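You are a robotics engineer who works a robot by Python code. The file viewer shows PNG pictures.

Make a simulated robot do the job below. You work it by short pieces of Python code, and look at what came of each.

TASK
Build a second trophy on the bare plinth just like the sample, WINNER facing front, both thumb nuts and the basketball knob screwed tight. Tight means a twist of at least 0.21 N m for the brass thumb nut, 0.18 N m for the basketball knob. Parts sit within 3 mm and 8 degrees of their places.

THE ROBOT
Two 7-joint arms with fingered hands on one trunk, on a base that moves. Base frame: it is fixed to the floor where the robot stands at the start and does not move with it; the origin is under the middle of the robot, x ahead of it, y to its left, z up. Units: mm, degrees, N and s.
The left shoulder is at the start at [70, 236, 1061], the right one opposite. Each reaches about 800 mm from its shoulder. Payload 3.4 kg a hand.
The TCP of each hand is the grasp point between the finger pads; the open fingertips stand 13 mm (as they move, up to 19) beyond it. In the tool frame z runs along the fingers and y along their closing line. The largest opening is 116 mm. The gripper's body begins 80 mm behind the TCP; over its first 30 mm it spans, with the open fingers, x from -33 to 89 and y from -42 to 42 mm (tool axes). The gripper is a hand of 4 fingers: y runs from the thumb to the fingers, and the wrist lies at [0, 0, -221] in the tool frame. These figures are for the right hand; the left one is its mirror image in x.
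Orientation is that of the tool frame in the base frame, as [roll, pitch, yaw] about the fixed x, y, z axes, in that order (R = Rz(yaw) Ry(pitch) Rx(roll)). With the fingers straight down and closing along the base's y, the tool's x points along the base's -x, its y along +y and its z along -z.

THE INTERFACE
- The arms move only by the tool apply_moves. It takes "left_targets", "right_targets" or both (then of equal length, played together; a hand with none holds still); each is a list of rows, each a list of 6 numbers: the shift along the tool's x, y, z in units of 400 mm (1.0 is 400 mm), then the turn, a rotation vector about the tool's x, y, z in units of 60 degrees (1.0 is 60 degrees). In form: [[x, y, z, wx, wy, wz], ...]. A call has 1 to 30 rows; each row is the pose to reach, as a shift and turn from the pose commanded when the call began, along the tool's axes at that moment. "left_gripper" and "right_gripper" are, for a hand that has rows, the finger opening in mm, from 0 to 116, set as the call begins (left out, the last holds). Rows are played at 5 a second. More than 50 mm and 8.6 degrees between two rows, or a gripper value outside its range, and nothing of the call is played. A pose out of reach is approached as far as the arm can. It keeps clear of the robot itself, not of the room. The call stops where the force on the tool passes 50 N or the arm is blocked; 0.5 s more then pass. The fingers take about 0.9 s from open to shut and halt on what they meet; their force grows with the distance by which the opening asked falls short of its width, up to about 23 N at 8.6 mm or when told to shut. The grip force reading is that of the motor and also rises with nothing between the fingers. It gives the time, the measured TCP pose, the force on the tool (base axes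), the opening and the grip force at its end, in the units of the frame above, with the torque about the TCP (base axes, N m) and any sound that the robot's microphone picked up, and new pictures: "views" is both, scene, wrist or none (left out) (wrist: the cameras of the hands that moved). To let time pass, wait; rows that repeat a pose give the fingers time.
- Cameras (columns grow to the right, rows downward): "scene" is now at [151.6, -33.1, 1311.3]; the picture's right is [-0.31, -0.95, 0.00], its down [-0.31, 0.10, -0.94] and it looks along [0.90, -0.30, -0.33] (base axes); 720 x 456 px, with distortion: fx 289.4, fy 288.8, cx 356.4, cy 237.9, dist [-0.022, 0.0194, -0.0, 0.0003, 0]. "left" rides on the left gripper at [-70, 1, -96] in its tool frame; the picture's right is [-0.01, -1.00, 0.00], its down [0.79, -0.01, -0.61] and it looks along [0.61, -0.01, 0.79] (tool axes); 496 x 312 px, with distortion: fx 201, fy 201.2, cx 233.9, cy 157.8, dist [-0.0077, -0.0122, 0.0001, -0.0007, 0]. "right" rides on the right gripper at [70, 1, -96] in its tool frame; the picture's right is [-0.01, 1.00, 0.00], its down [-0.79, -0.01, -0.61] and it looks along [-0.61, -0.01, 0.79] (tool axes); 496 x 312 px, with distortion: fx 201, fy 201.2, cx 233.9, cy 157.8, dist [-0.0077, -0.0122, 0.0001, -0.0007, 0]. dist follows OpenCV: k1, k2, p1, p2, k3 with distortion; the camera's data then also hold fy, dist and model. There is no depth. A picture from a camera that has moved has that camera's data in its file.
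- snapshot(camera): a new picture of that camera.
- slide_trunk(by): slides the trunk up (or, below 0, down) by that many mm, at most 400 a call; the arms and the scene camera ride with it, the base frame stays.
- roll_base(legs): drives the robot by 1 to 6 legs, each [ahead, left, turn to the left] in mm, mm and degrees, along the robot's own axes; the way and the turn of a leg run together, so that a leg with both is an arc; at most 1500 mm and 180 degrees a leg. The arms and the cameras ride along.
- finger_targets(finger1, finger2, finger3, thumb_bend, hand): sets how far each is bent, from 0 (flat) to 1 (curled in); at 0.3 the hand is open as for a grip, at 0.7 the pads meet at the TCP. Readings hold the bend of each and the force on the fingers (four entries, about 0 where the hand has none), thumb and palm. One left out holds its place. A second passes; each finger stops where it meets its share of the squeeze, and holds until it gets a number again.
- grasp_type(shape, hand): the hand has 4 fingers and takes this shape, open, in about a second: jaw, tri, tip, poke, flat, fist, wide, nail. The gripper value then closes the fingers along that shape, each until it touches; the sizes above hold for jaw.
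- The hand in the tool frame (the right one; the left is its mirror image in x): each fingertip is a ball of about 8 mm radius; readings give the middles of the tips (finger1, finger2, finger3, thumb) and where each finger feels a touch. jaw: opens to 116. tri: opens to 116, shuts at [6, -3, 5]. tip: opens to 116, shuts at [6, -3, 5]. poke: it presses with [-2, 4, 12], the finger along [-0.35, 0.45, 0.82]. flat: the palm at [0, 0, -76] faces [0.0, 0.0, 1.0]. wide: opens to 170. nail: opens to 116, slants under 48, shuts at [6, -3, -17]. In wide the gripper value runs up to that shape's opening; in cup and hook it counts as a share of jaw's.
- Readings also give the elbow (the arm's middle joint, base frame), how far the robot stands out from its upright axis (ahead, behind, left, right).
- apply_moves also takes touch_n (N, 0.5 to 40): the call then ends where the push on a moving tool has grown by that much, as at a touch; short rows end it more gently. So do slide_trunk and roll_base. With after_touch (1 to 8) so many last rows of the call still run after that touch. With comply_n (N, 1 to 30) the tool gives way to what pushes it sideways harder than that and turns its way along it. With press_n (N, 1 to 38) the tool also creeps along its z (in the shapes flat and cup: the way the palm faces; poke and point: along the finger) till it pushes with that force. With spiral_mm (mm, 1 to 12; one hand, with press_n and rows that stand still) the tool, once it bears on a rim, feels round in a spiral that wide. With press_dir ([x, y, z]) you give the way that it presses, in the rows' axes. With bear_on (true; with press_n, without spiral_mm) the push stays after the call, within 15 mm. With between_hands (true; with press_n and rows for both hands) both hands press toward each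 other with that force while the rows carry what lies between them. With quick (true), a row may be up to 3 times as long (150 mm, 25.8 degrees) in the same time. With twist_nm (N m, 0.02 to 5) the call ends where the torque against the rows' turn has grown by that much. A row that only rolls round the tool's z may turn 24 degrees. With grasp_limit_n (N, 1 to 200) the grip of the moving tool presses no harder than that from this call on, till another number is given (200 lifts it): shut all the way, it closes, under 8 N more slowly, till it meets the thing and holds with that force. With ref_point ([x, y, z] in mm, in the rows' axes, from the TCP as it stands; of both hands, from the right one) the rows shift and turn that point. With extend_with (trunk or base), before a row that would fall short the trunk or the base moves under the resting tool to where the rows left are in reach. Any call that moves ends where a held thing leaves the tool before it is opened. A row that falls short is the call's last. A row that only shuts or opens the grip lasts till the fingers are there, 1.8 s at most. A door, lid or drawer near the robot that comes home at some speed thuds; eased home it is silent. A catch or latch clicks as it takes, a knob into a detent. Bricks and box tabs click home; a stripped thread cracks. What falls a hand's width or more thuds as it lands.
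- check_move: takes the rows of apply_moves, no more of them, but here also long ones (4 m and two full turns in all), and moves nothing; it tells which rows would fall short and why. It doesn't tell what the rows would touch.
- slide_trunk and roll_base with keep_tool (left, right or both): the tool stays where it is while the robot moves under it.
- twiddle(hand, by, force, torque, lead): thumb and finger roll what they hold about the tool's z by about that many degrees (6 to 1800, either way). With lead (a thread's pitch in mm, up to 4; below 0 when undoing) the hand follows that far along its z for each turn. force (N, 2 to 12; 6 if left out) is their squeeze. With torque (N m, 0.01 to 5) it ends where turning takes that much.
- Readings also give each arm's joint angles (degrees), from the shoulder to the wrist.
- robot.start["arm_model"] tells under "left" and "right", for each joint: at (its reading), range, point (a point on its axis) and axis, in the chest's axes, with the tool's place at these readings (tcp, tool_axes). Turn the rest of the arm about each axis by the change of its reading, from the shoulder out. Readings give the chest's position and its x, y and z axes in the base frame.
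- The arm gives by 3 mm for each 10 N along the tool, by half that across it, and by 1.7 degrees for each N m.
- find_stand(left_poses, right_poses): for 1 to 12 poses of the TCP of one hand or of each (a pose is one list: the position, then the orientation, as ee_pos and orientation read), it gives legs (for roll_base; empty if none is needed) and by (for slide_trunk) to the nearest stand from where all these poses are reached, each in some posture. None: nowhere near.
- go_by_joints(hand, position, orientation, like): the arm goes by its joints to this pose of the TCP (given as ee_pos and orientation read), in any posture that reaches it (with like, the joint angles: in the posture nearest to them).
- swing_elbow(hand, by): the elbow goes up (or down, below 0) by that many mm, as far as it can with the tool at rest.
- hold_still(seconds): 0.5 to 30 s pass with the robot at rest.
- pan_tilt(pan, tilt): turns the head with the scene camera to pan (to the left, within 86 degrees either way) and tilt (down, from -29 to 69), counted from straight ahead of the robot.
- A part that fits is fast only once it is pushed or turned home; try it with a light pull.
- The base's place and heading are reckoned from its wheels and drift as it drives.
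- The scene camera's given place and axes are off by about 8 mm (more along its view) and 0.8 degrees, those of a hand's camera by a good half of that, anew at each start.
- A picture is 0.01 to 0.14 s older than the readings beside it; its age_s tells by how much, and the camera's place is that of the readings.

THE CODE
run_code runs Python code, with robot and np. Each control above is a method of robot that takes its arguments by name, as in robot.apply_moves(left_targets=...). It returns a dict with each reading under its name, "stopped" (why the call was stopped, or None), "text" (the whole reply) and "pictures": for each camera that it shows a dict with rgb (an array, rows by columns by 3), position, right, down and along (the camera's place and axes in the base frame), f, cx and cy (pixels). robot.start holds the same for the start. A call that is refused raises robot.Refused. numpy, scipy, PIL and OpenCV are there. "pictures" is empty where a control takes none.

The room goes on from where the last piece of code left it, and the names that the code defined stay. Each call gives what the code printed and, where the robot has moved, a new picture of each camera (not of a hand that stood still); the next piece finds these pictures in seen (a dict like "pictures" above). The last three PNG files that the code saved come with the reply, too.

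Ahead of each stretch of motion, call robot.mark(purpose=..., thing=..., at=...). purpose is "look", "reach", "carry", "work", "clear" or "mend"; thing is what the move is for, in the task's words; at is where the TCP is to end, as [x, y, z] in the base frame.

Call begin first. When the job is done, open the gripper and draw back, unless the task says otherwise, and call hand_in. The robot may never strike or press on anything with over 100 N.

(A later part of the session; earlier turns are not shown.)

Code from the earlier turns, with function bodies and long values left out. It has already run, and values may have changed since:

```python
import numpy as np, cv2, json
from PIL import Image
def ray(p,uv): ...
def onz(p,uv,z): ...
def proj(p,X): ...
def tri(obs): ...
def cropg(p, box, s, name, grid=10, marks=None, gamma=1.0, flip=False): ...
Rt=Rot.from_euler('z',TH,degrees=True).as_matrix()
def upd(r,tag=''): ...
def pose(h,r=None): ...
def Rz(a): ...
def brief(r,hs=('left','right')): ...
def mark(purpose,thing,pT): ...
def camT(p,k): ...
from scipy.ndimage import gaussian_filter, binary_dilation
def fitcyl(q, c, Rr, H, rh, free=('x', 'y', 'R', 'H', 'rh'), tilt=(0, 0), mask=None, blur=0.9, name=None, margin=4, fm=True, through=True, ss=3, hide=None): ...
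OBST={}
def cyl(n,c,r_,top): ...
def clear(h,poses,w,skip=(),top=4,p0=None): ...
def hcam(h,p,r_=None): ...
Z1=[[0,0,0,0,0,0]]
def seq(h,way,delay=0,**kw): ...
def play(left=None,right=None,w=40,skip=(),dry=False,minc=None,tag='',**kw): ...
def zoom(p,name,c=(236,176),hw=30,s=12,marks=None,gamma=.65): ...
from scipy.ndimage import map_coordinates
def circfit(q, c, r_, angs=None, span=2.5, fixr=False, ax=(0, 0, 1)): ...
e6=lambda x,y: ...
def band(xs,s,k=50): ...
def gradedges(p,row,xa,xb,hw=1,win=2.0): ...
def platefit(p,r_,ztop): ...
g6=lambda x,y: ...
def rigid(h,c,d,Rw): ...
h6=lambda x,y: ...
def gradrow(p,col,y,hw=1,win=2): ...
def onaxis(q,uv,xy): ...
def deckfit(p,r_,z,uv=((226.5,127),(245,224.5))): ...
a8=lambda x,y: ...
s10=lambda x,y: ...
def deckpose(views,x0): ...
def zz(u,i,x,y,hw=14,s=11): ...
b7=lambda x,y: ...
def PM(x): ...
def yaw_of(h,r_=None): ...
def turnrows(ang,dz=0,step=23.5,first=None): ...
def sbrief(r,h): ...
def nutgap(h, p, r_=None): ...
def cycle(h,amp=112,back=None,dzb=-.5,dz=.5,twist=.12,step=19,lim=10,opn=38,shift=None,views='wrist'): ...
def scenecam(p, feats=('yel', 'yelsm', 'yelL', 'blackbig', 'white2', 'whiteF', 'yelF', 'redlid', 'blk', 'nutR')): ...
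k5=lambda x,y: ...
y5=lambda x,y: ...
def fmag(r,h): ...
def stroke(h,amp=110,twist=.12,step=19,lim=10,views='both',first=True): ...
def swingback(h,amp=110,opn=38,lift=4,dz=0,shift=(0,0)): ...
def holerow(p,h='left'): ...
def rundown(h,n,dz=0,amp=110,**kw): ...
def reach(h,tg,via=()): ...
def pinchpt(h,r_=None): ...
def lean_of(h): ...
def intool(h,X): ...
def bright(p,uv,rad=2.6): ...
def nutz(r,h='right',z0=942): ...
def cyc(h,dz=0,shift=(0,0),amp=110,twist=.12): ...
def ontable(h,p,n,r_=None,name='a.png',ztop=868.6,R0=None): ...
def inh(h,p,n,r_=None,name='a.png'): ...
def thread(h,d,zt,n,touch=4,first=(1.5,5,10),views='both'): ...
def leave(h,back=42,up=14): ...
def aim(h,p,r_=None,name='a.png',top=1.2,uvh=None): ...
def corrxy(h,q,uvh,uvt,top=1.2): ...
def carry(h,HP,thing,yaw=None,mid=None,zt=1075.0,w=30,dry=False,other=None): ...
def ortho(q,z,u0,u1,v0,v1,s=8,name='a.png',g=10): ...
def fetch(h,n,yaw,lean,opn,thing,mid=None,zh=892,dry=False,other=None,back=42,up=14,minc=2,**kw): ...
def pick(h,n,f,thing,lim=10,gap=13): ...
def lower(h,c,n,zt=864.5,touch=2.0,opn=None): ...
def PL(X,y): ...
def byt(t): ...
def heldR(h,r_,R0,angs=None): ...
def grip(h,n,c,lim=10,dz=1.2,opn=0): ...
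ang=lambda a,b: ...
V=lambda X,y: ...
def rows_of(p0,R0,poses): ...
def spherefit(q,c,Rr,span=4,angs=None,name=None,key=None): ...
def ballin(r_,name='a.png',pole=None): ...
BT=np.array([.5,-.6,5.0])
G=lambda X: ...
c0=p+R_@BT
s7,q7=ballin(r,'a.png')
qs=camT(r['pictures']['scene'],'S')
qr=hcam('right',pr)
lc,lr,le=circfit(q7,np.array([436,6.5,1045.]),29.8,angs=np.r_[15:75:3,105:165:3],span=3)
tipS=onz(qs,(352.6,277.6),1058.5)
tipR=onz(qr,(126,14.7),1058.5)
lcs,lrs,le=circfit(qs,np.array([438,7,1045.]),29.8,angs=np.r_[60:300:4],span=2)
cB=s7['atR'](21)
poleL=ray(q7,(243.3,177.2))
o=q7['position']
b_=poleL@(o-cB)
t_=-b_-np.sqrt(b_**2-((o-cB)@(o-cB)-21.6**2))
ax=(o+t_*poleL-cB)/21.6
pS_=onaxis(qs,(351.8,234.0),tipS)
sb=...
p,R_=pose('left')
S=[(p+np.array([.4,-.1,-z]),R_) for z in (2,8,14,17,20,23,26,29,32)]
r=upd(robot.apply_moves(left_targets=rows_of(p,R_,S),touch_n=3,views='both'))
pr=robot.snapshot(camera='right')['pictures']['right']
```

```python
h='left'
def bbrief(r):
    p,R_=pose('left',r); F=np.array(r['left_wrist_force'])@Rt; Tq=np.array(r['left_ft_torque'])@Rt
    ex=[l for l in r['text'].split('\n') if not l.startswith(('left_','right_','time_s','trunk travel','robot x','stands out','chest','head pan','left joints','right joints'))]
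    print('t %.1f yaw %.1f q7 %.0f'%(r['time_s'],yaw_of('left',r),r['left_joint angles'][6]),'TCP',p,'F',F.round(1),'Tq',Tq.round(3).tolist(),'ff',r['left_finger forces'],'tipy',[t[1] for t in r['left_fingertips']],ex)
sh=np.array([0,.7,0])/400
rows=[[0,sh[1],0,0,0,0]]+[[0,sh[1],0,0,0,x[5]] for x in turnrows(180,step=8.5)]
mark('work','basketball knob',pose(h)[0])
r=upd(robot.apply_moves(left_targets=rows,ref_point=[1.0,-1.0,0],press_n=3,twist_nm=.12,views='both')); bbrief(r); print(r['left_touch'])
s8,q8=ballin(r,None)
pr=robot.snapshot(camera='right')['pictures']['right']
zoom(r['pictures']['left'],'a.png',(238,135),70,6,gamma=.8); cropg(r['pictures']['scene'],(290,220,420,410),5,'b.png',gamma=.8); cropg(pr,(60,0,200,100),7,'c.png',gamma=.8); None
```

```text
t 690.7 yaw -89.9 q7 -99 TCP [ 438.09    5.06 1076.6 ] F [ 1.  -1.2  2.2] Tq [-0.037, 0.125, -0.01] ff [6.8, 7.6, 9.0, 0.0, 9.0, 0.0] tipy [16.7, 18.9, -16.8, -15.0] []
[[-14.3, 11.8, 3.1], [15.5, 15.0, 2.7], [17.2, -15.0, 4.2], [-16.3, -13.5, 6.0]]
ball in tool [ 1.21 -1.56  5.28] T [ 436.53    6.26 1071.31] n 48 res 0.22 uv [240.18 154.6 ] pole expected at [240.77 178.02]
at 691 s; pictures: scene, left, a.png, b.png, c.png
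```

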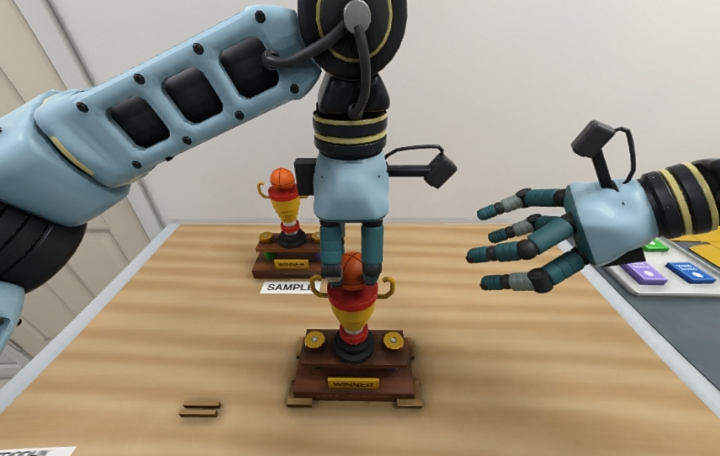

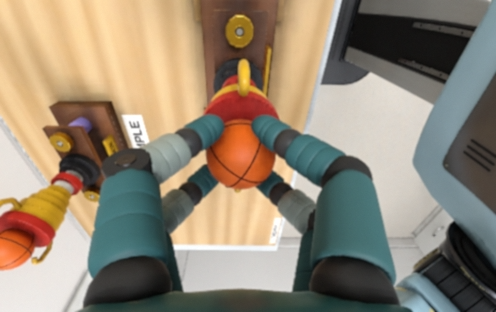

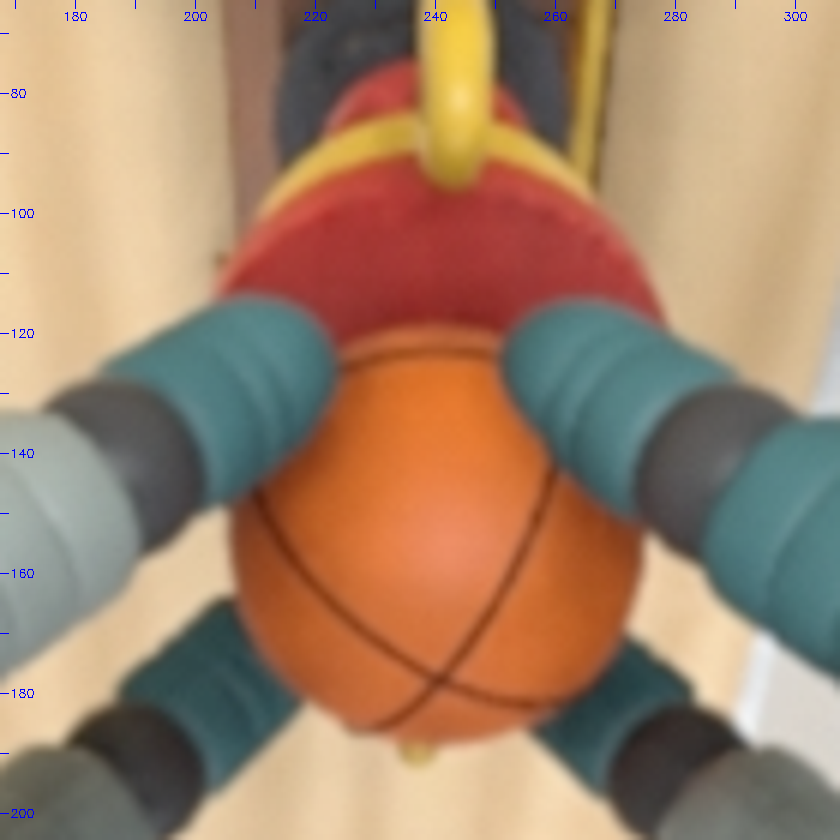

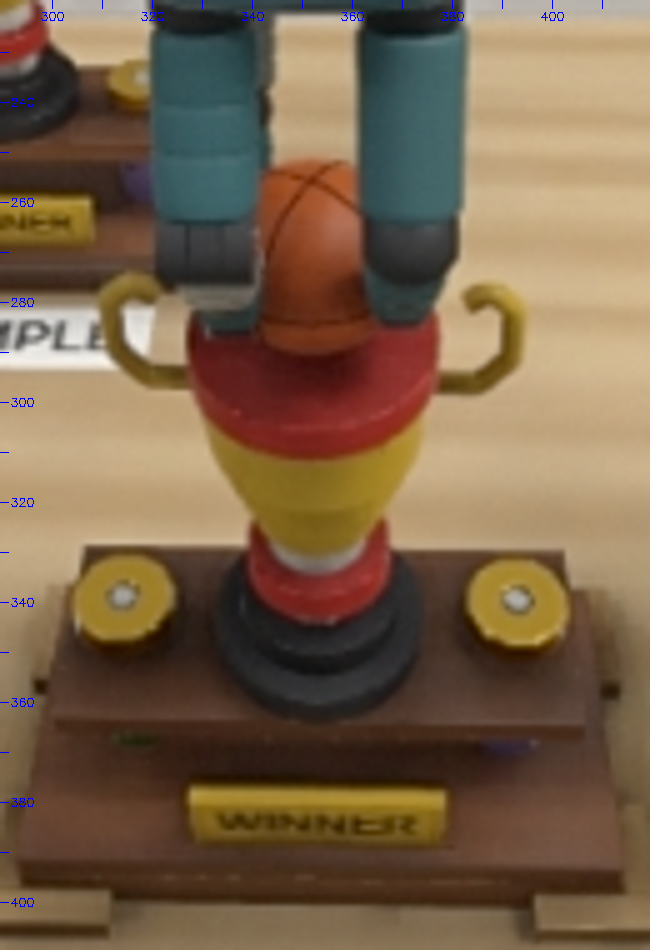

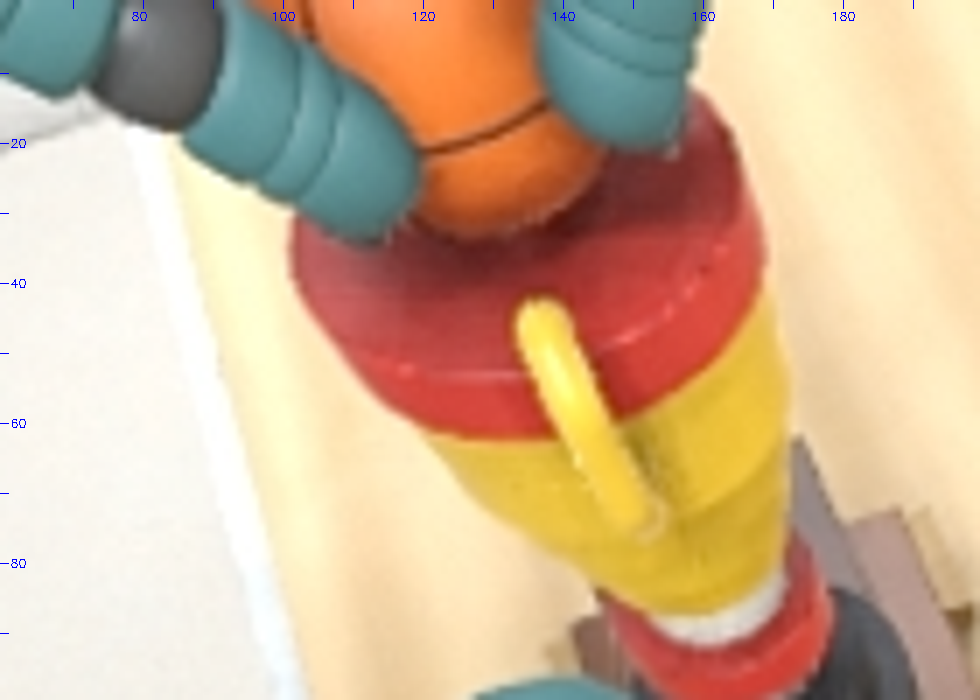

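```python
def bswing(amp,shift=(0,0),dz=0,lift=8,opn=42):
    n=int(np.ceil(amp/22.6)); sx,sy=shift[0]/400,shift[1]/400
    rows=Z1+[[sx,sy,-lift/400,0,0,0]]+[[sx,sy,-lift/400,0,0,-amp*i/n/60] for i in range(1,n+1)]+[[sx,sy,(-lift+dz)/800,0,0,-amp/60],[sx,sy,dz/400,0,0,-amp/60]]
    r=upd(robot.apply_moves(left_targets=[list(map(float,x)) for x in rows],left_gripper=opn,views='both')); bbrief(r); return r
def bstroke(amp,twist=.1,lim=9,step=22.6):
    r=upd(robot.apply_moves(left_targets=Z1+turnrows(amp,dz=amp/360*1.25,step=step),left_gripper=0,grasp_limit_n=lim,twist_nm=twist,quick=True,views='both')); bbrief(r); return r
p,R_=pose(h); tg=[(p+[0,0,8],Rz(a)@R_) for a in range(30,271,30)]
print(robot.check_move(left_targets=rows_of(p,R_,tg))['text'].split('\n')[0], clear(h,tg,42,top=3), play(left=tg,w=42,dry=True))
r=bswing(270,shift=(1.1,-1.2),dz=0)
s8,q8=ballin(r,'a.png')
cropg(r['pictures']['scene'],(290,220,420,410),5,'b.png',gamma=.8); None
```

```text
left clear [('hh2', (7.2, 3, [19.0, -29.0, 5.0])), ('hh3', (7.3, 7, [-19.0, -29.0, 5.0])), ('hh1', (8.0, 3, [19.0, -29.0, 5.0]))]
9 rows; hands apart 60 ['every row is in reach']
every row is in reach [('hh2', (7.2, 3, [19.0, -29.0, 5.0])), ('hh3', (7.3, 7, [-19.0, -29.0, 5.0])), ('hh1', (8.0, 3, [19.0, -29.0, 5.0]))] None
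t 695.1 yaw -179.9 q7 147 TCP [ 435.62    7.33 1076.5 ] F [0.  0.2 0.7] Tq [0.008, -0.05, 0.02] ff [0.1, 0.1, 0.0, 0.0, 0.1, 0.0] tipy [28.5, 29.2, -29.2, -28.9] []
ball in tool [0.02 0.93 4.94] T [ 435.65    6.4  1071.56] n 86 res 0.22 uv [236.25 153.36] pole expected at [236.36 176.91]
at 695 s; pictures: scene, left, a.png, b.png
```

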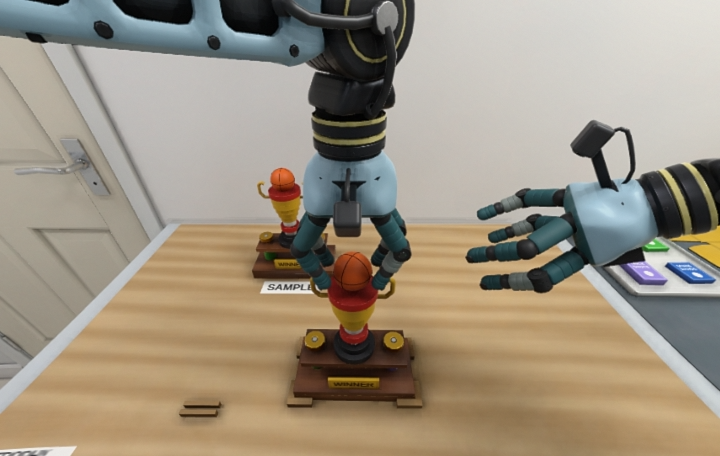

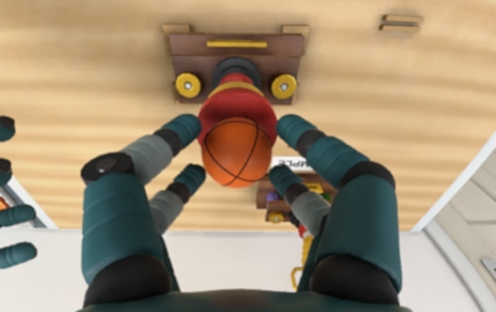

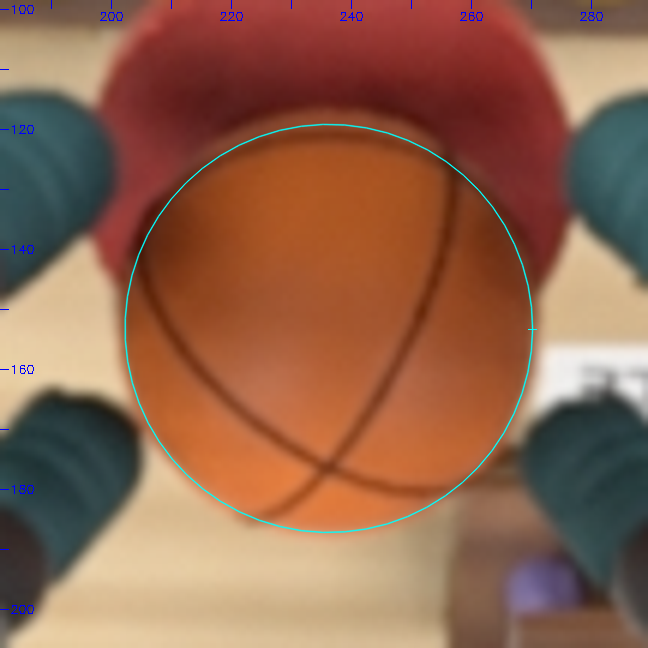

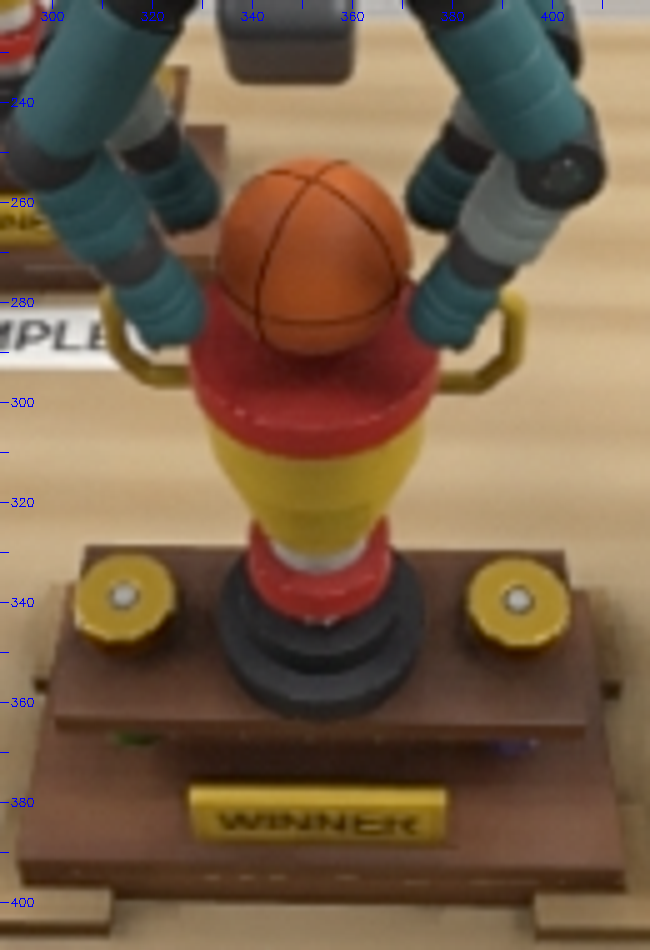

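```python
def bheight(r_):
    qs=camT(r_['pictures']['scene'],'S'); g=r_['pictures']['scene']['rgb'].astype(float)
    f_=fitcyl(qs,np.array([438,61,938.5]),14,8,3.5,free=('x','y'),through=False); f2=fitcyl(qs,np.array([438,-49,938.5]),14,8,3.5,free=('x','y'),through=False); ax=(f_['c']+f2['c'])/2
    # top of the ball's outline against the table
    col=int(round(proj(qs,np.r_[ax[:2],1085])[0][0])); pr=g[240:268,col-2:col+3].mean(1); k=gaussian_filter(np.gradient(pr[:,2]),.6); j=k.argmin(); w=np.clip(-k[j-2:j+3],0,None); row=240+(np.arange(j-2,j+3)*w).sum()/w.sum()
    d=ray(qs,(col,row)); o=qs['position']; zs=np.arange(1060,1080,.05); dist=np.array([np.linalg.norm(np.cross(np.r_[ax[:2],z]-o,d)) for z in zs])
    return round(float(zs[np.abs(dist-21.6).argmin()]),2),np.round(ax[:2],1)
print('before',bheight(byt(685.4)),bheight(byt(690.7)),bheight(r))
r=bstroke(270); print(r['left_touch'],bheight(r))
cropg(r['pictures']['scene'],(290,220,420,410),5,'b.png',gamma=.8); None
```

```text
before (1070.4, array([439.1,   6.4])) (1068.75, array([438.3,   6.4])) (1069.55, array([438.4,   6.5]))
t 699.5 yaw -89.8 q7 -102 TCP [ 438.37    7.41 1074.9 ] F [-0.3 -1.5  0.2] Tq [0.004, 0.044, 0.06] ff [9.2, 7.1, 8.9, 0.0, 7.3, 0.0] tipy [18.7, 18.0, -18.4, -19.3] []
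[[-15.9, 14.6, 3.4], [14.9, 15.0, 3.7], [16.4, -15.0, 4.0], [-15.5, -15.1, 4.6]] (1067.65, array([438.7,   6.7]))
at 700 s; pictures: scene, left, b.png
```

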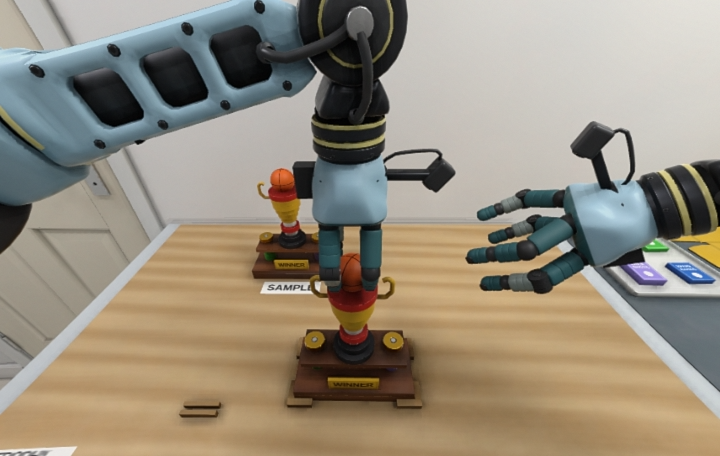

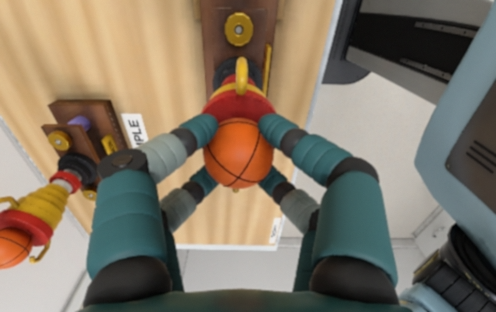

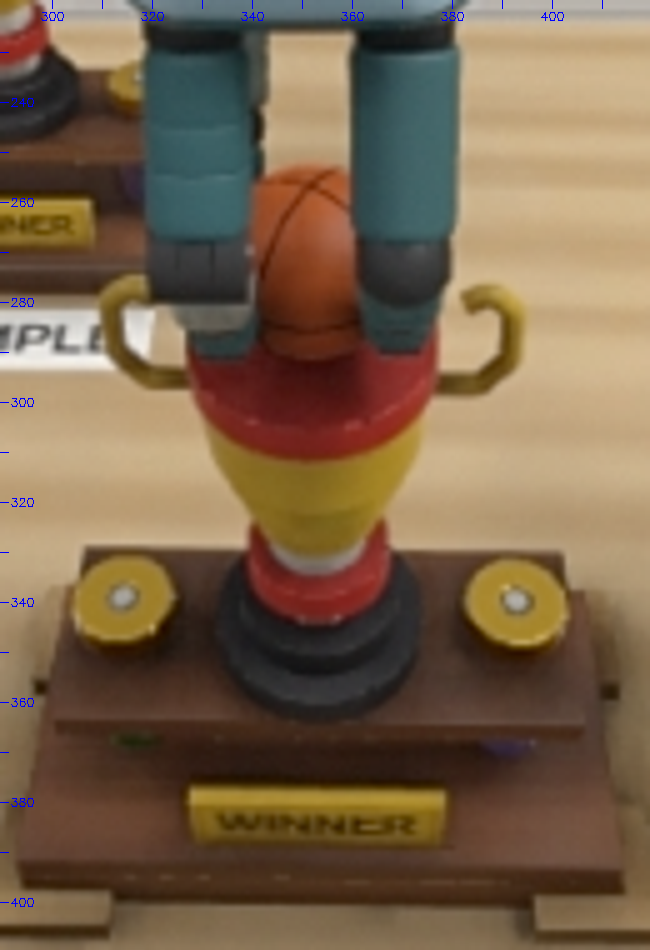

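```python
ims=[]
def bcyc(n,dz=-.94,shift=(0,0)):
    for i in range(n):
        r=bswing(270,shift=shift if i==0 else (0,0),dz=dz)
        if r['stopped'] or fmag(r,'left')>2.5 or max(r['left_finger forces'])>1.5: print('ABORT'); return r
        r=bstroke(270); ims.append(cropg(r['pictures']['scene'],(300,245,406,350),4,None,gamma=.8))
        if r['stopped'] or fmag(r,'left')>6 or abs(r['left_ft_torque'][2])>.1: print('END'); return r
    return r
r=bcyc(2); print(bheight(r),r['left_touch']); Image.fromarray(np.hstack(ims)).save('b.png')
```

```text
t 703.8 yaw -179.8 q7 146 TCP [ 436.15    6.78 1074.9 ] F [ 0.4 -0.   0. ] Tq [0.012, 0.026, 0.01] ff [0.0, 0.0, 0.0, 0.0, 0.1, 0.1] tipy [28.2, 29.0, -28.9, -28.5] []
t 707.7 yaw -89.9 q7 -102 TCP [ 436.05    6.74 1073.2 ] F [ 0.3 -2.9  1.3] Tq [-0.016, 0.015, 0.04] ff [8.5, 8.0, 7.8, 0.0, 8.2, 0.0] tipy [19.0, 19.6, -18.5, -20.1] []
t 712.0 yaw -179.9 q7 148 TCP [ 436.51    6.38 1075.9 ] F [ 0.  -0.9  0.1] Tq [-0.013, 0.006, -0.01] ff [0.0, 0.1, 0.1, 0.0, 0.0, 0.0] tipy [29.0, 29.0, -29.1, -29.1] []
t 716.1 yaw -89.7 q7 -101 TCP [ 435.82    6.23 1075.4 ] F [ 1.1 -1.3  2.3] Tq [0.004, -0.009, 0.05] ff [8.4, 8.9, 8.4, 0.1, 7.8, 0.0] tipy [18.9, 18.0, -20.2, -17.9] []
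(1065.55, array([438.5,   6.7])) [[-15.9, 13.8, 5.0], [15.0, 15.3, 4.6], [16.6, -15.8, 3.9], [-14.7, -15.1, 4.2]]
at 716 s; pictures: scene, b.png
```

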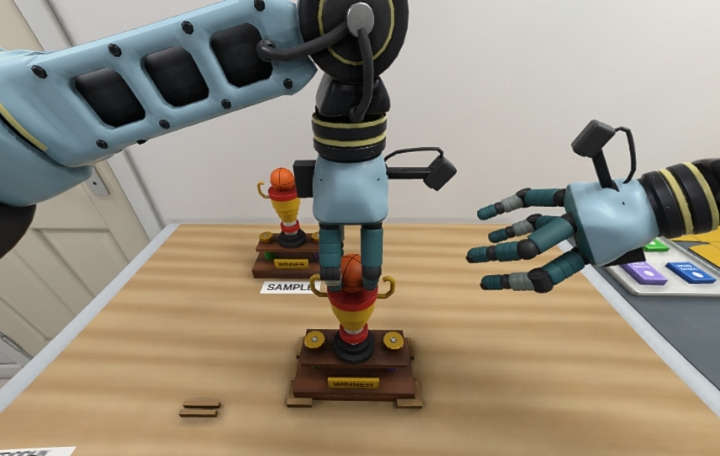

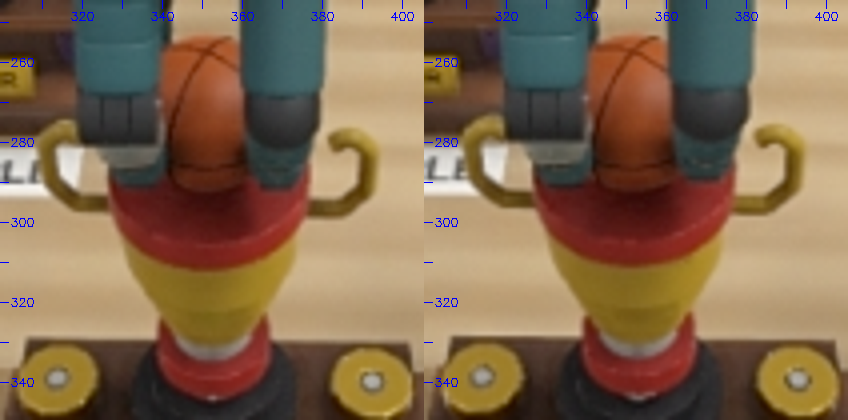

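```python
r=bswing(270,shift=(.5,0),dz=-.94)
if not(r['stopped'] or fmag(r,'left')>2.5 or max(r['left_finger forces'])>1.5):
    rs_=r; r=bstroke(270,twist=.1,step=15)
print(bheight(r),r['left_touch'])
pr=robot.snapshot(camera='right')['pictures']['right']
cropg(r['pictures']['scene'],(290,220,420,410),5,'b.png',gamma=.8); cropg(pr,(60,0,200,100),7,'c.png',gamma=.8); None
```

```text
t 720.3 yaw -179.8 q7 148 TCP [ 436.48    7.87 1076.6 ] F [ 1.1 -0.2  0.4] Tq [0.041, 0.005, -0.01] ff [0.0, 0.1, 0.1, 0.1, 0.0, 0.0] tipy [29.6, 29.4, -28.9, -29.1] []
t 725.8 yaw -89.9 q7 -102 TCP [ 436.19    7.22 1074.3 ] F [-1.5 -1.6  0.3] Tq [0.006, 0.013, 0.08] ff [8.7, 9.5, 8.4, 0.0, 11.3, 0.0] tipy [19.3, 21.5, -16.2, -17.7] []
(1065.75, array([439.5,   6.8])) [[-15.0, 16.0, 4.5], [15.2, 16.7, 5.2], [15.2, -14.7, 4.4], [-16.4, -13.7, 4.5]]
at 726 s; pictures: scene, b.png, c.png
```

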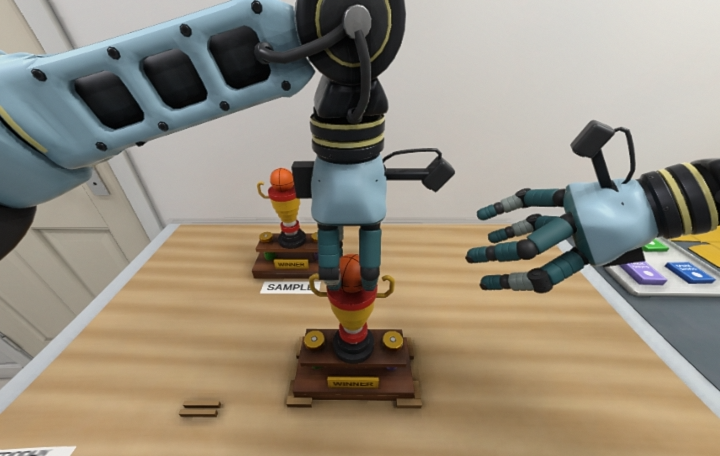

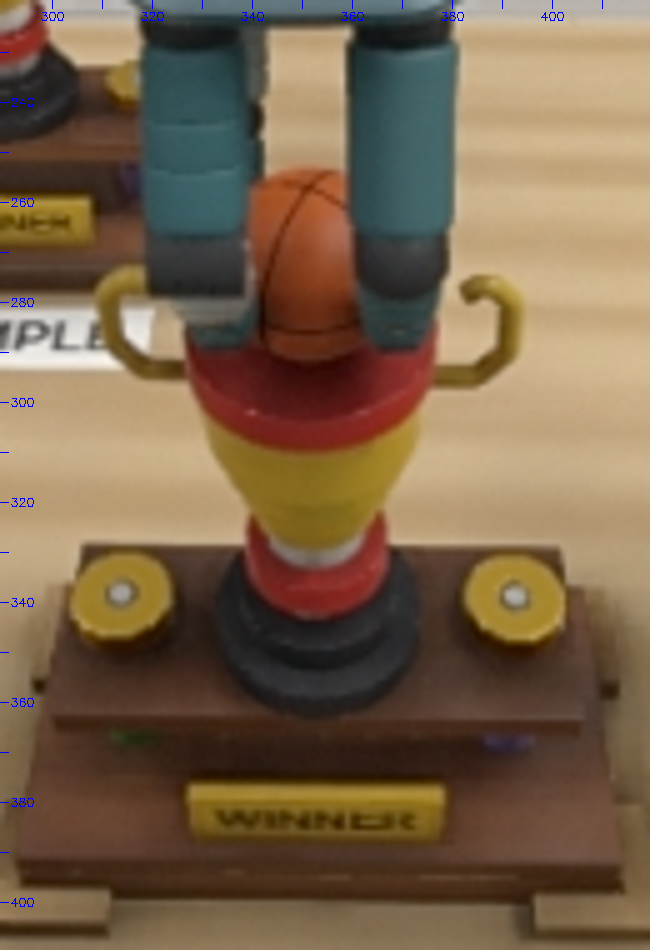

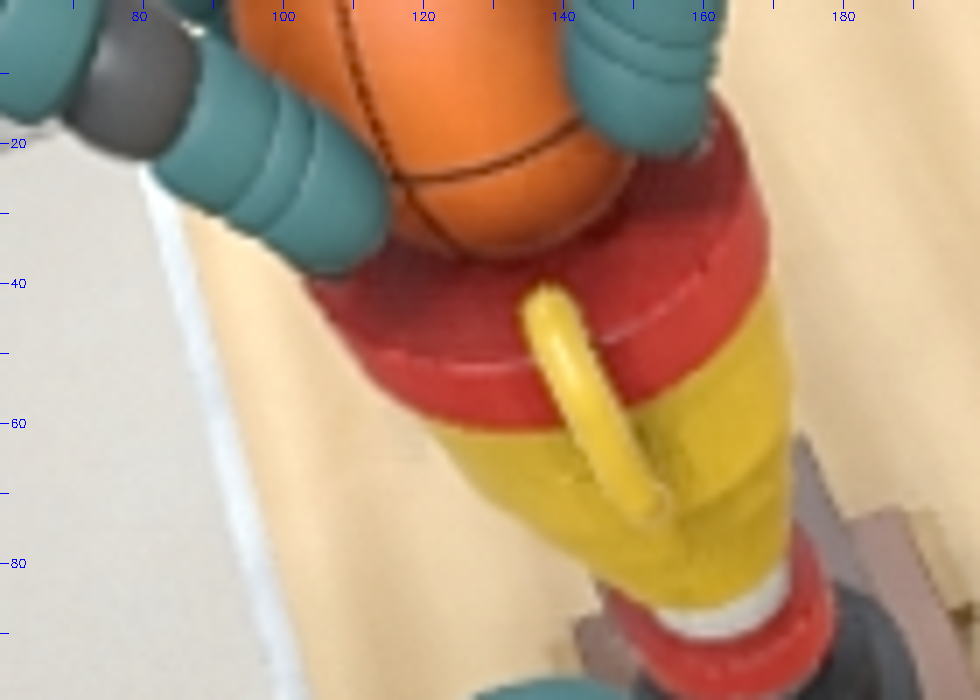

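```python
r=bswing(270,shift=(-1.2,-.3),dz=-.6); rs_=r; ballin(r,None)
if not(r['stopped'] or fmag(r,'left')>2.5 or max(r['left_finger forces'])>1.5):
    r=bstroke(270,twist=.2,step=10,lim=13)
print(bheight(r),r['left_touch'])
pr=robot.snapshot(camera='right')['pictures']['right']
cropg(r['pictures']['scene'],(290,220,420,410),5,'b.png',gamma=.8); cropg(pr,(60,0,200,100),7,'c.png',gamma=.8)
Image.fromarray(np.hstack([zoom(x['pictures']['left'],None,(238,135),70,5,gamma=.8) for x in(rs_,r)])).save('a.png')
```

```text
t 730.3 yaw -179.8 q7 146 TCP [ 437.08    5.74 1074.9 ] F [ 1.   0.4 -0.6] Tq [0.006, 0.013, 0.01] ff [0.0, 0.1, 0.1, 0.0, 0.0, 0.1] tipy [28.3, 29.9, -29.2, -28.9] []
ball in tool [ 0.65 -0.07  7.9 ] T [ 437.76    5.84 1067.  ] n 88 res 0.22 uv [237.8  151.45] pole expected at [238.22 174.17]
t 737.2 yaw -70.2 q7 -82 TCP [ 437.35    4.46 1075.3 ] F [ 0.1 -3.7  2. ] Tq [-0.054, 0.001, -0.09] ff [16.7, 15.2, 15.1, 0.1, 12.6, 0.0] tipy [18.3, 18.1, -19.9, -15.8] ['stopped in row 27 (left hand): the torque grew by the amount asked; the commanded pose is now the measured one']
Traceback (most recent call last):
  File "code194", line 5, in <module>
    print(bheight(r),r['left_touch'])
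          ~~~~~~~^^^
  File "code191", line 6, in bheight
    col=int(round(proj(qs,np.r_[ax[:2],1085])[0][0])); pr=g[240:268,col-2:col+3].mean(1); k=gaussian_filter(np.gradient(pr[:,2]),.6); j=k.argmin(); w=np.clip(-k[j-2:j+3],0,None); row=240+(np.arange(j-2,j+3)*w).sum()/w.sum()
                                                                                                                                                                                            ~~~~~~~~~~~~~~~~~~^~
ValueError: operands could not be broadcast together with shapes (5,) (3,)
at 737 s; pictures: scene, left
```

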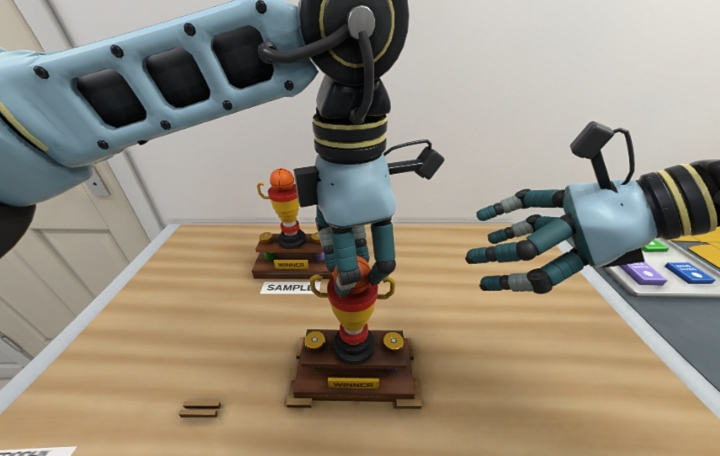

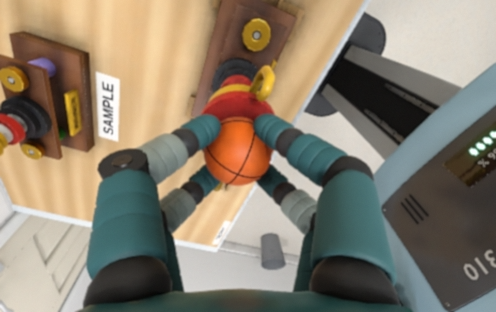

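```python
pr=robot.snapshot(camera='right')['pictures']['right']
cropg(r['pictures']['scene'],(290,220,420,410),5,'b.png',gamma=.8); cropg(pr,(60,0,200,100),7,'c.png',gamma=.8)
Image.fromarray(np.hstack([zoom(x['pictures']['left'],None,(238,135),70,5,gamma=.8) for x in(rs_,r)])).save('a.png'); print(r['left_touch'])
```

```text
[[-13.3, 16.4, 4.7], [14.7, 15.4, 4.9], [16.5, -16.0, 4.6], [-16.6, -12.9, 5.4]]
at 738 s; pictures: b.png, c.png, a.png
```

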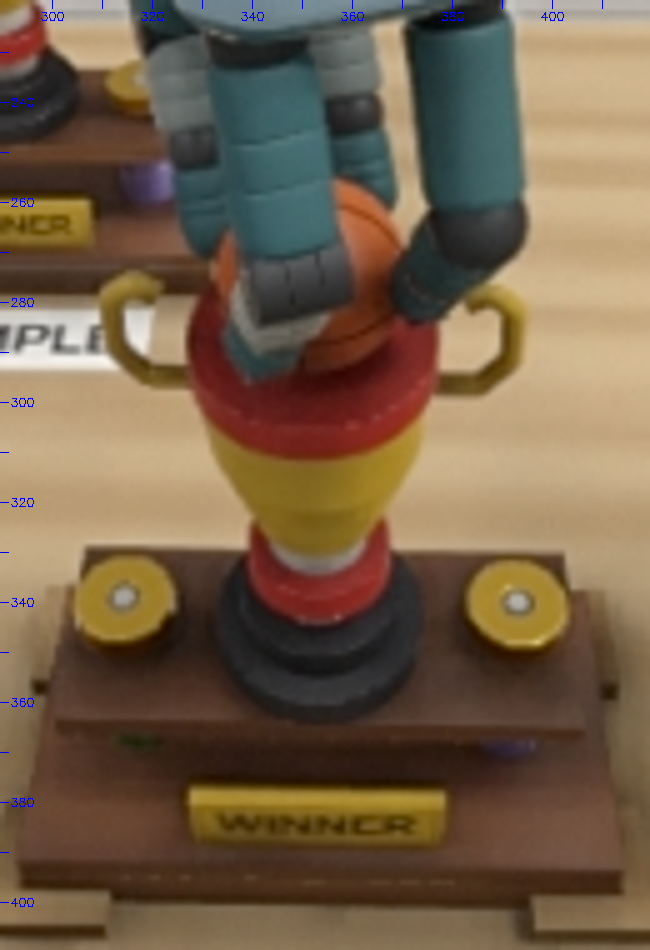

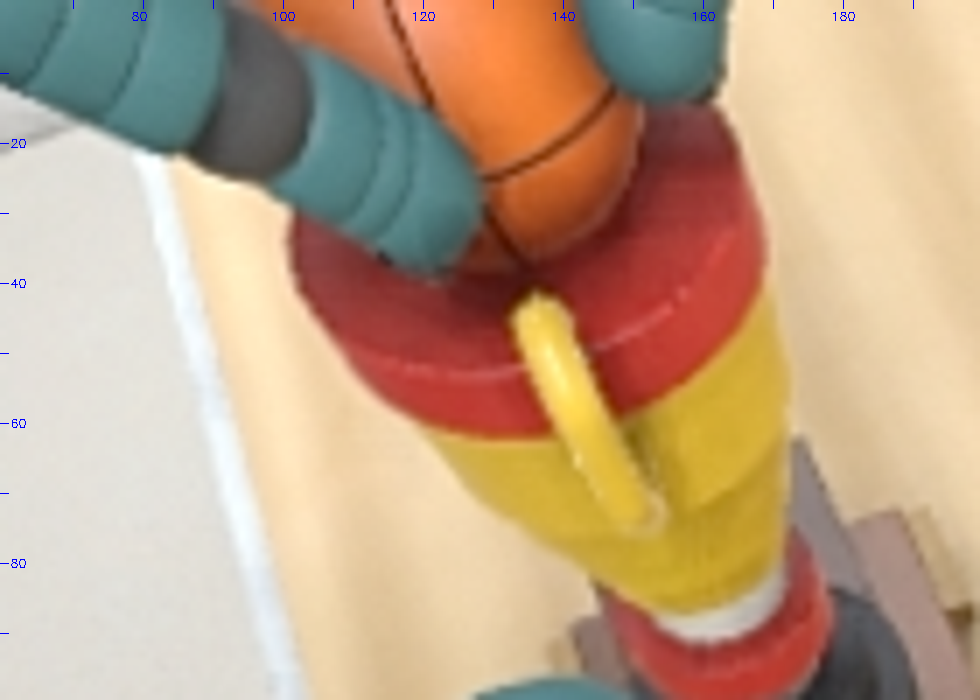

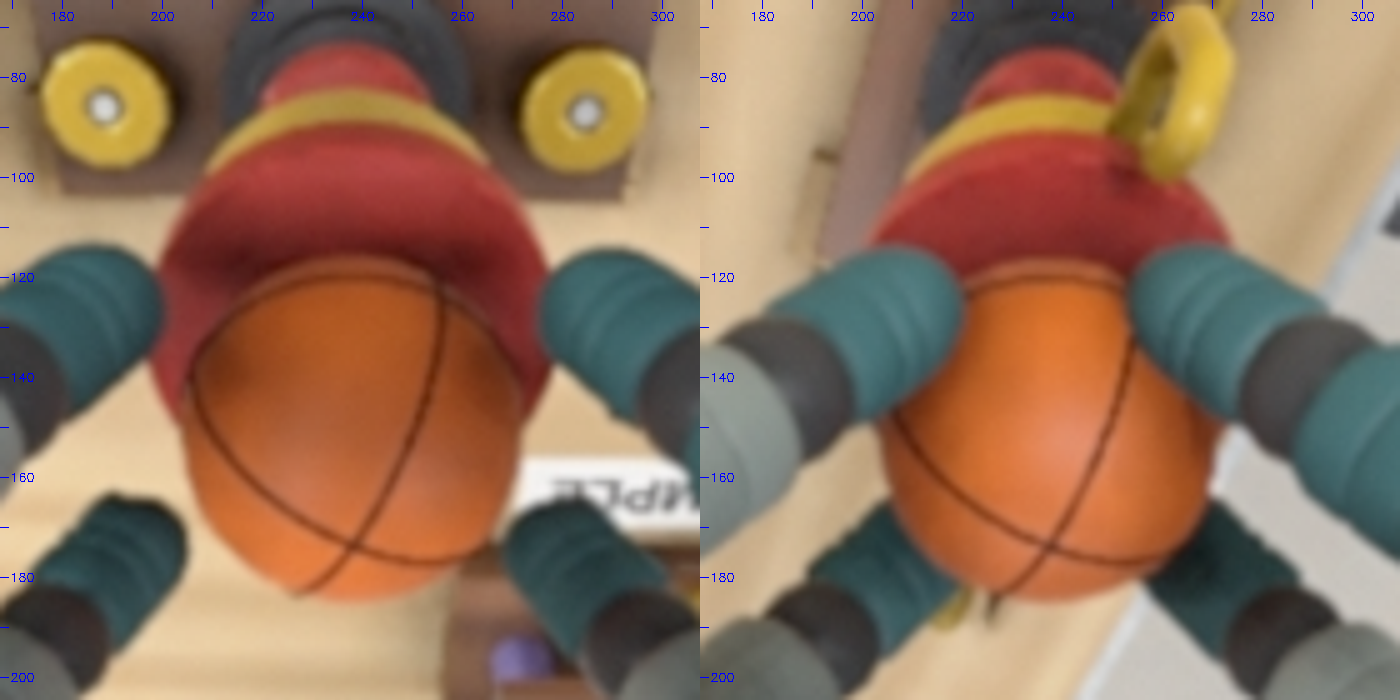

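```python
def topup(a,shift=(0,0),twist=.38):
    s=pose('left')[1].T@np.r_[shift,0]/400
    rows=[[float(s[0]),float(s[1]),0,0,0,x[5]] for x in turnrows(a,step=2)]; rows+=[rows[-1]]*3
    r=upd(robot.apply_moves(left_targets=rows,twist_nm=twist,views='both')); bbrief(r); return r
r=topup(10,shift=(0,-.7))
```

```text
t 740.7 yaw -79.1 q7 -90 TCP [ 437.71    4.91 1075.5 ] F [-1.6  3.3  1.2] Tq [-0.036, 0.04, 0.2] ff [12.3, 17.7, 14.1, 0.1, 16.2, 0.1] tipy [18.3, 17.7, -18.8, -16.1] []
at 741 s; pictures: scene, left
```

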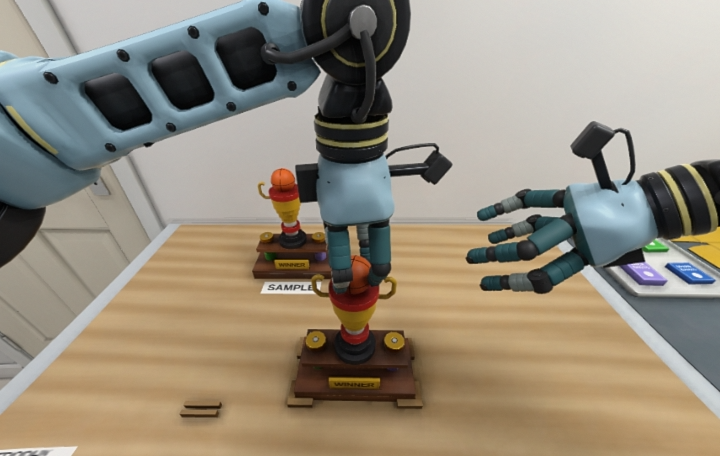

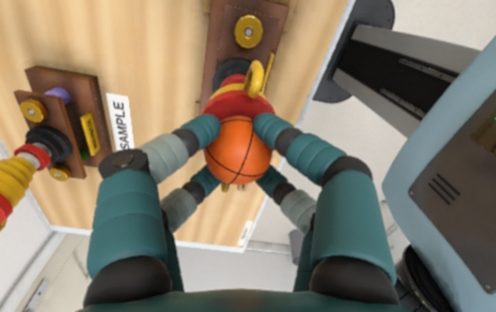

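```python
r=topup(10,shift=(-.3,.3),twist=.14)
cropg(r['pictures']['scene'],(290,220,420,410),5,'b.png',gamma=.8); zoom(r['pictures']['left'],'a.png',(238,135),70,5,gamma=.8); None
```

```text
t 742.6 yaw -86.1 q7 -98 TCP [ 437.4    4.9 1075.8] F [ 0.   0.8 -0.2] Tq [-0.001, 0.032, 0.21] ff [12.8, 17.6, 14.0, 0.0, 17.0, 0.0] tipy [18.3, 17.7, -18.8, -14.6] ['stopped in row 5 (left hand): the torque grew by the amount asked; the commanded pose is now the measured one']
at 743 s; pictures: scene, left, b.png, a.png
```

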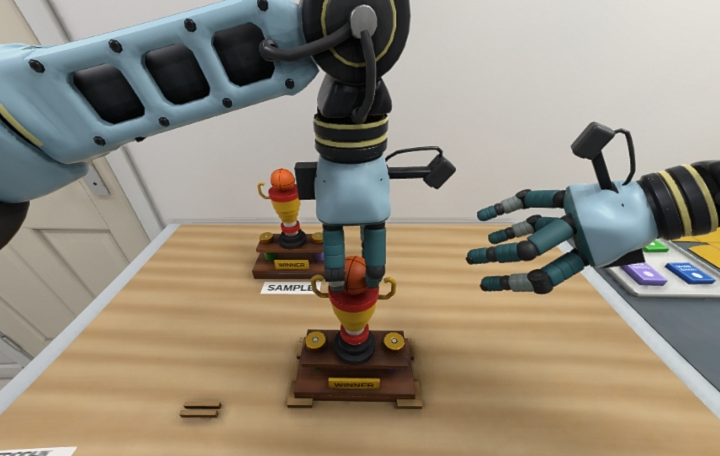

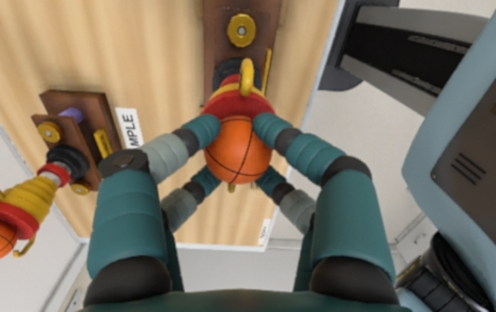

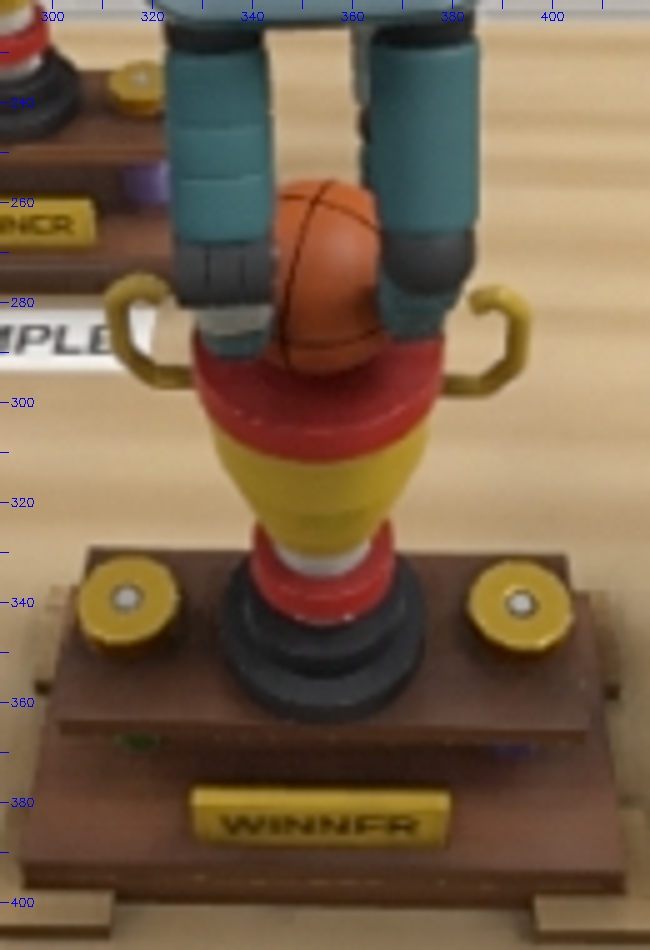

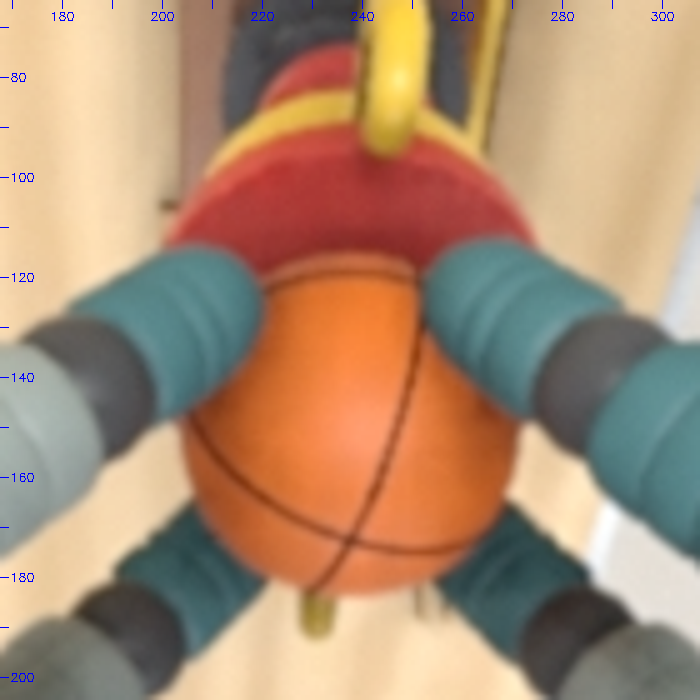

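```python
tq=[]
for i in range(3):
    r_=upd(robot.hold_still(seconds=.5)); tq.append(r_['left_ft_torque'][2])
print(tq,np.mean(tq),r_['text'].split('\n')[-2:])
# how far the ball itself turned in the last two top-ups (seam direction at the pole, in the table frame)
def seam(r_):
    p=r_['pictures']['left']; q=hcam('left',p,r_); pp,R_=pose('left',r_); s=spherefit(q,pp+R_@[.5,0,8],21,span=3); c=s['atR'](21)
    g=gaussian_filter(p['rgb'].astype(float)[...,0],.4); out=[]
    th=np.radians(np.arange(0,360,1.)); acc=np.zeros(360)
    for el in (15,22,30,38):
        X=c+21.5*np.c_[np.sin(np.radians(el))*np.cos(th),np.sin(np.radians(el))*np.sin(th),np.full(360,np.cos(np.radians(el)))]
        v=map_coordinates(g,proj(q,X)[:,::-1].T,order=1); vis=((q['position']-X)*(X-c)).sum(1)/21.5/np.linalg.norm(q['position']-X,axis=1)>.45
        acc+=np.clip(gaussian_filter(v,12,mode='wrap')-v,0,None)*vis
    z=(acc*np.exp(4j*th)).sum(); return round(np.degrees(np.angle(z))/4,1)
for t in (730.3,737.2,740.7,742.6): print(t,'yaw',round(yaw_of('left',byt(t)),1),'seam',seam(byt(t)))
```

```text
[0.21, 0.21, 0.22] 0.21333333333333335 ['chest axes: [[0.9344, -0.3563, -0.0024], [0.3563, 0.9344, 0.001], [0.0019, -0.0018, 1.0]]', 'head pan, tilt: [0.0, 36.1]']
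730.3 yaw -179.8 seam -27.4
737.2 yaw -70.2 seam -6.5
740.7 yaw -79.1 seam -11.1
742.6 yaw -86.1 seam -17.5
at 744 s; pictures: scene
```

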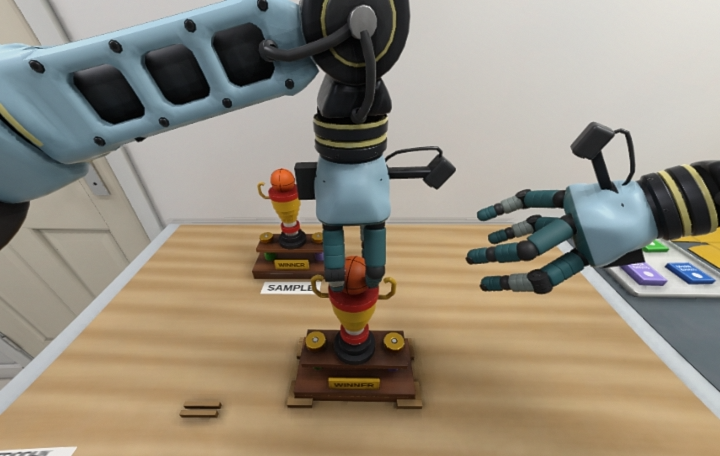

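```python
cyl('ballon',(437,6),22,1089)
p,R_=pose('left')
S=seq('left',[(p+[0,0,18],R_),(p+[0,4,44],R_),(p+[-12,80,58],R_),(np.array([400,210,1120.]),R_)],delay=1)
print(clear('left',S[3:],56,p0=S[2],top=3))
mark('clear','basketball knob',S[-1][0])
r=play(left=S,w=52,skip=('ballon',),minc=2,left_gripper=52,views='both')
pr=robot.snapshot(camera='right')['pictures']['right']; pS=r['pictures']['scene']
a=cropg(pS,(245,160,345,290),7,None,gamma=.8); b=cropg(pS,(280,245,430,415),6,None,gamma=.8); a=np.vstack([a,np.zeros((b.shape[0]-a.shape[0],a.shape[1],3),np.uint8)])
Image.fromarray(np.hstack([a,b])).save('a.png'); cropg(pr,(80,0,340,190),5,'b.png',gamma=.8); None
```

```text
[('ballon', (28.1, 0, [-19.0, 36.0, 5.0])), ('hh5', (56.6, 0, [19.0, 36.0, 5.0])), ('hh4', (56.7, 0, [19.0, 36.0, 5.0]))]
left clear [('stack10', (18.5, 0, [19.0, 34.0, 5.0])), ('hh3', (25.4, 0, [19.0, 34.0, 5.0])), ('hh2', (25.8, 0, [-19.0, -34.0, 5.0]))]
9 rows; hands apart 65 ['every row is in reach']
t 747.3 stopped: None
  left T [ 398.31  213.45 1118.2 ] z [0.0, -0.003, -1.0] w 51.6 gf 0.0 F [-0.15 -1.02 -1.  ] Tq [ 0.02  0.05 -0.01] ff [0.0, 0.0, 0.0, 0.0, 0.0, 0.0]
   tips [[-19.1, 33.0, 4.7], [19.2, 33.5, 4.4], [19.7, -34.3, 5.0], [-18.4, -34.0, 5.1]] q [137.1, 53.8, -93.6, 107.3, -51.2, 112.9, -115.6]
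   ["left joints allow a turn about the tool's z of: [50.0, -300.0]"]
at 747 s; pictures: scene, left, a.png, b.png
```

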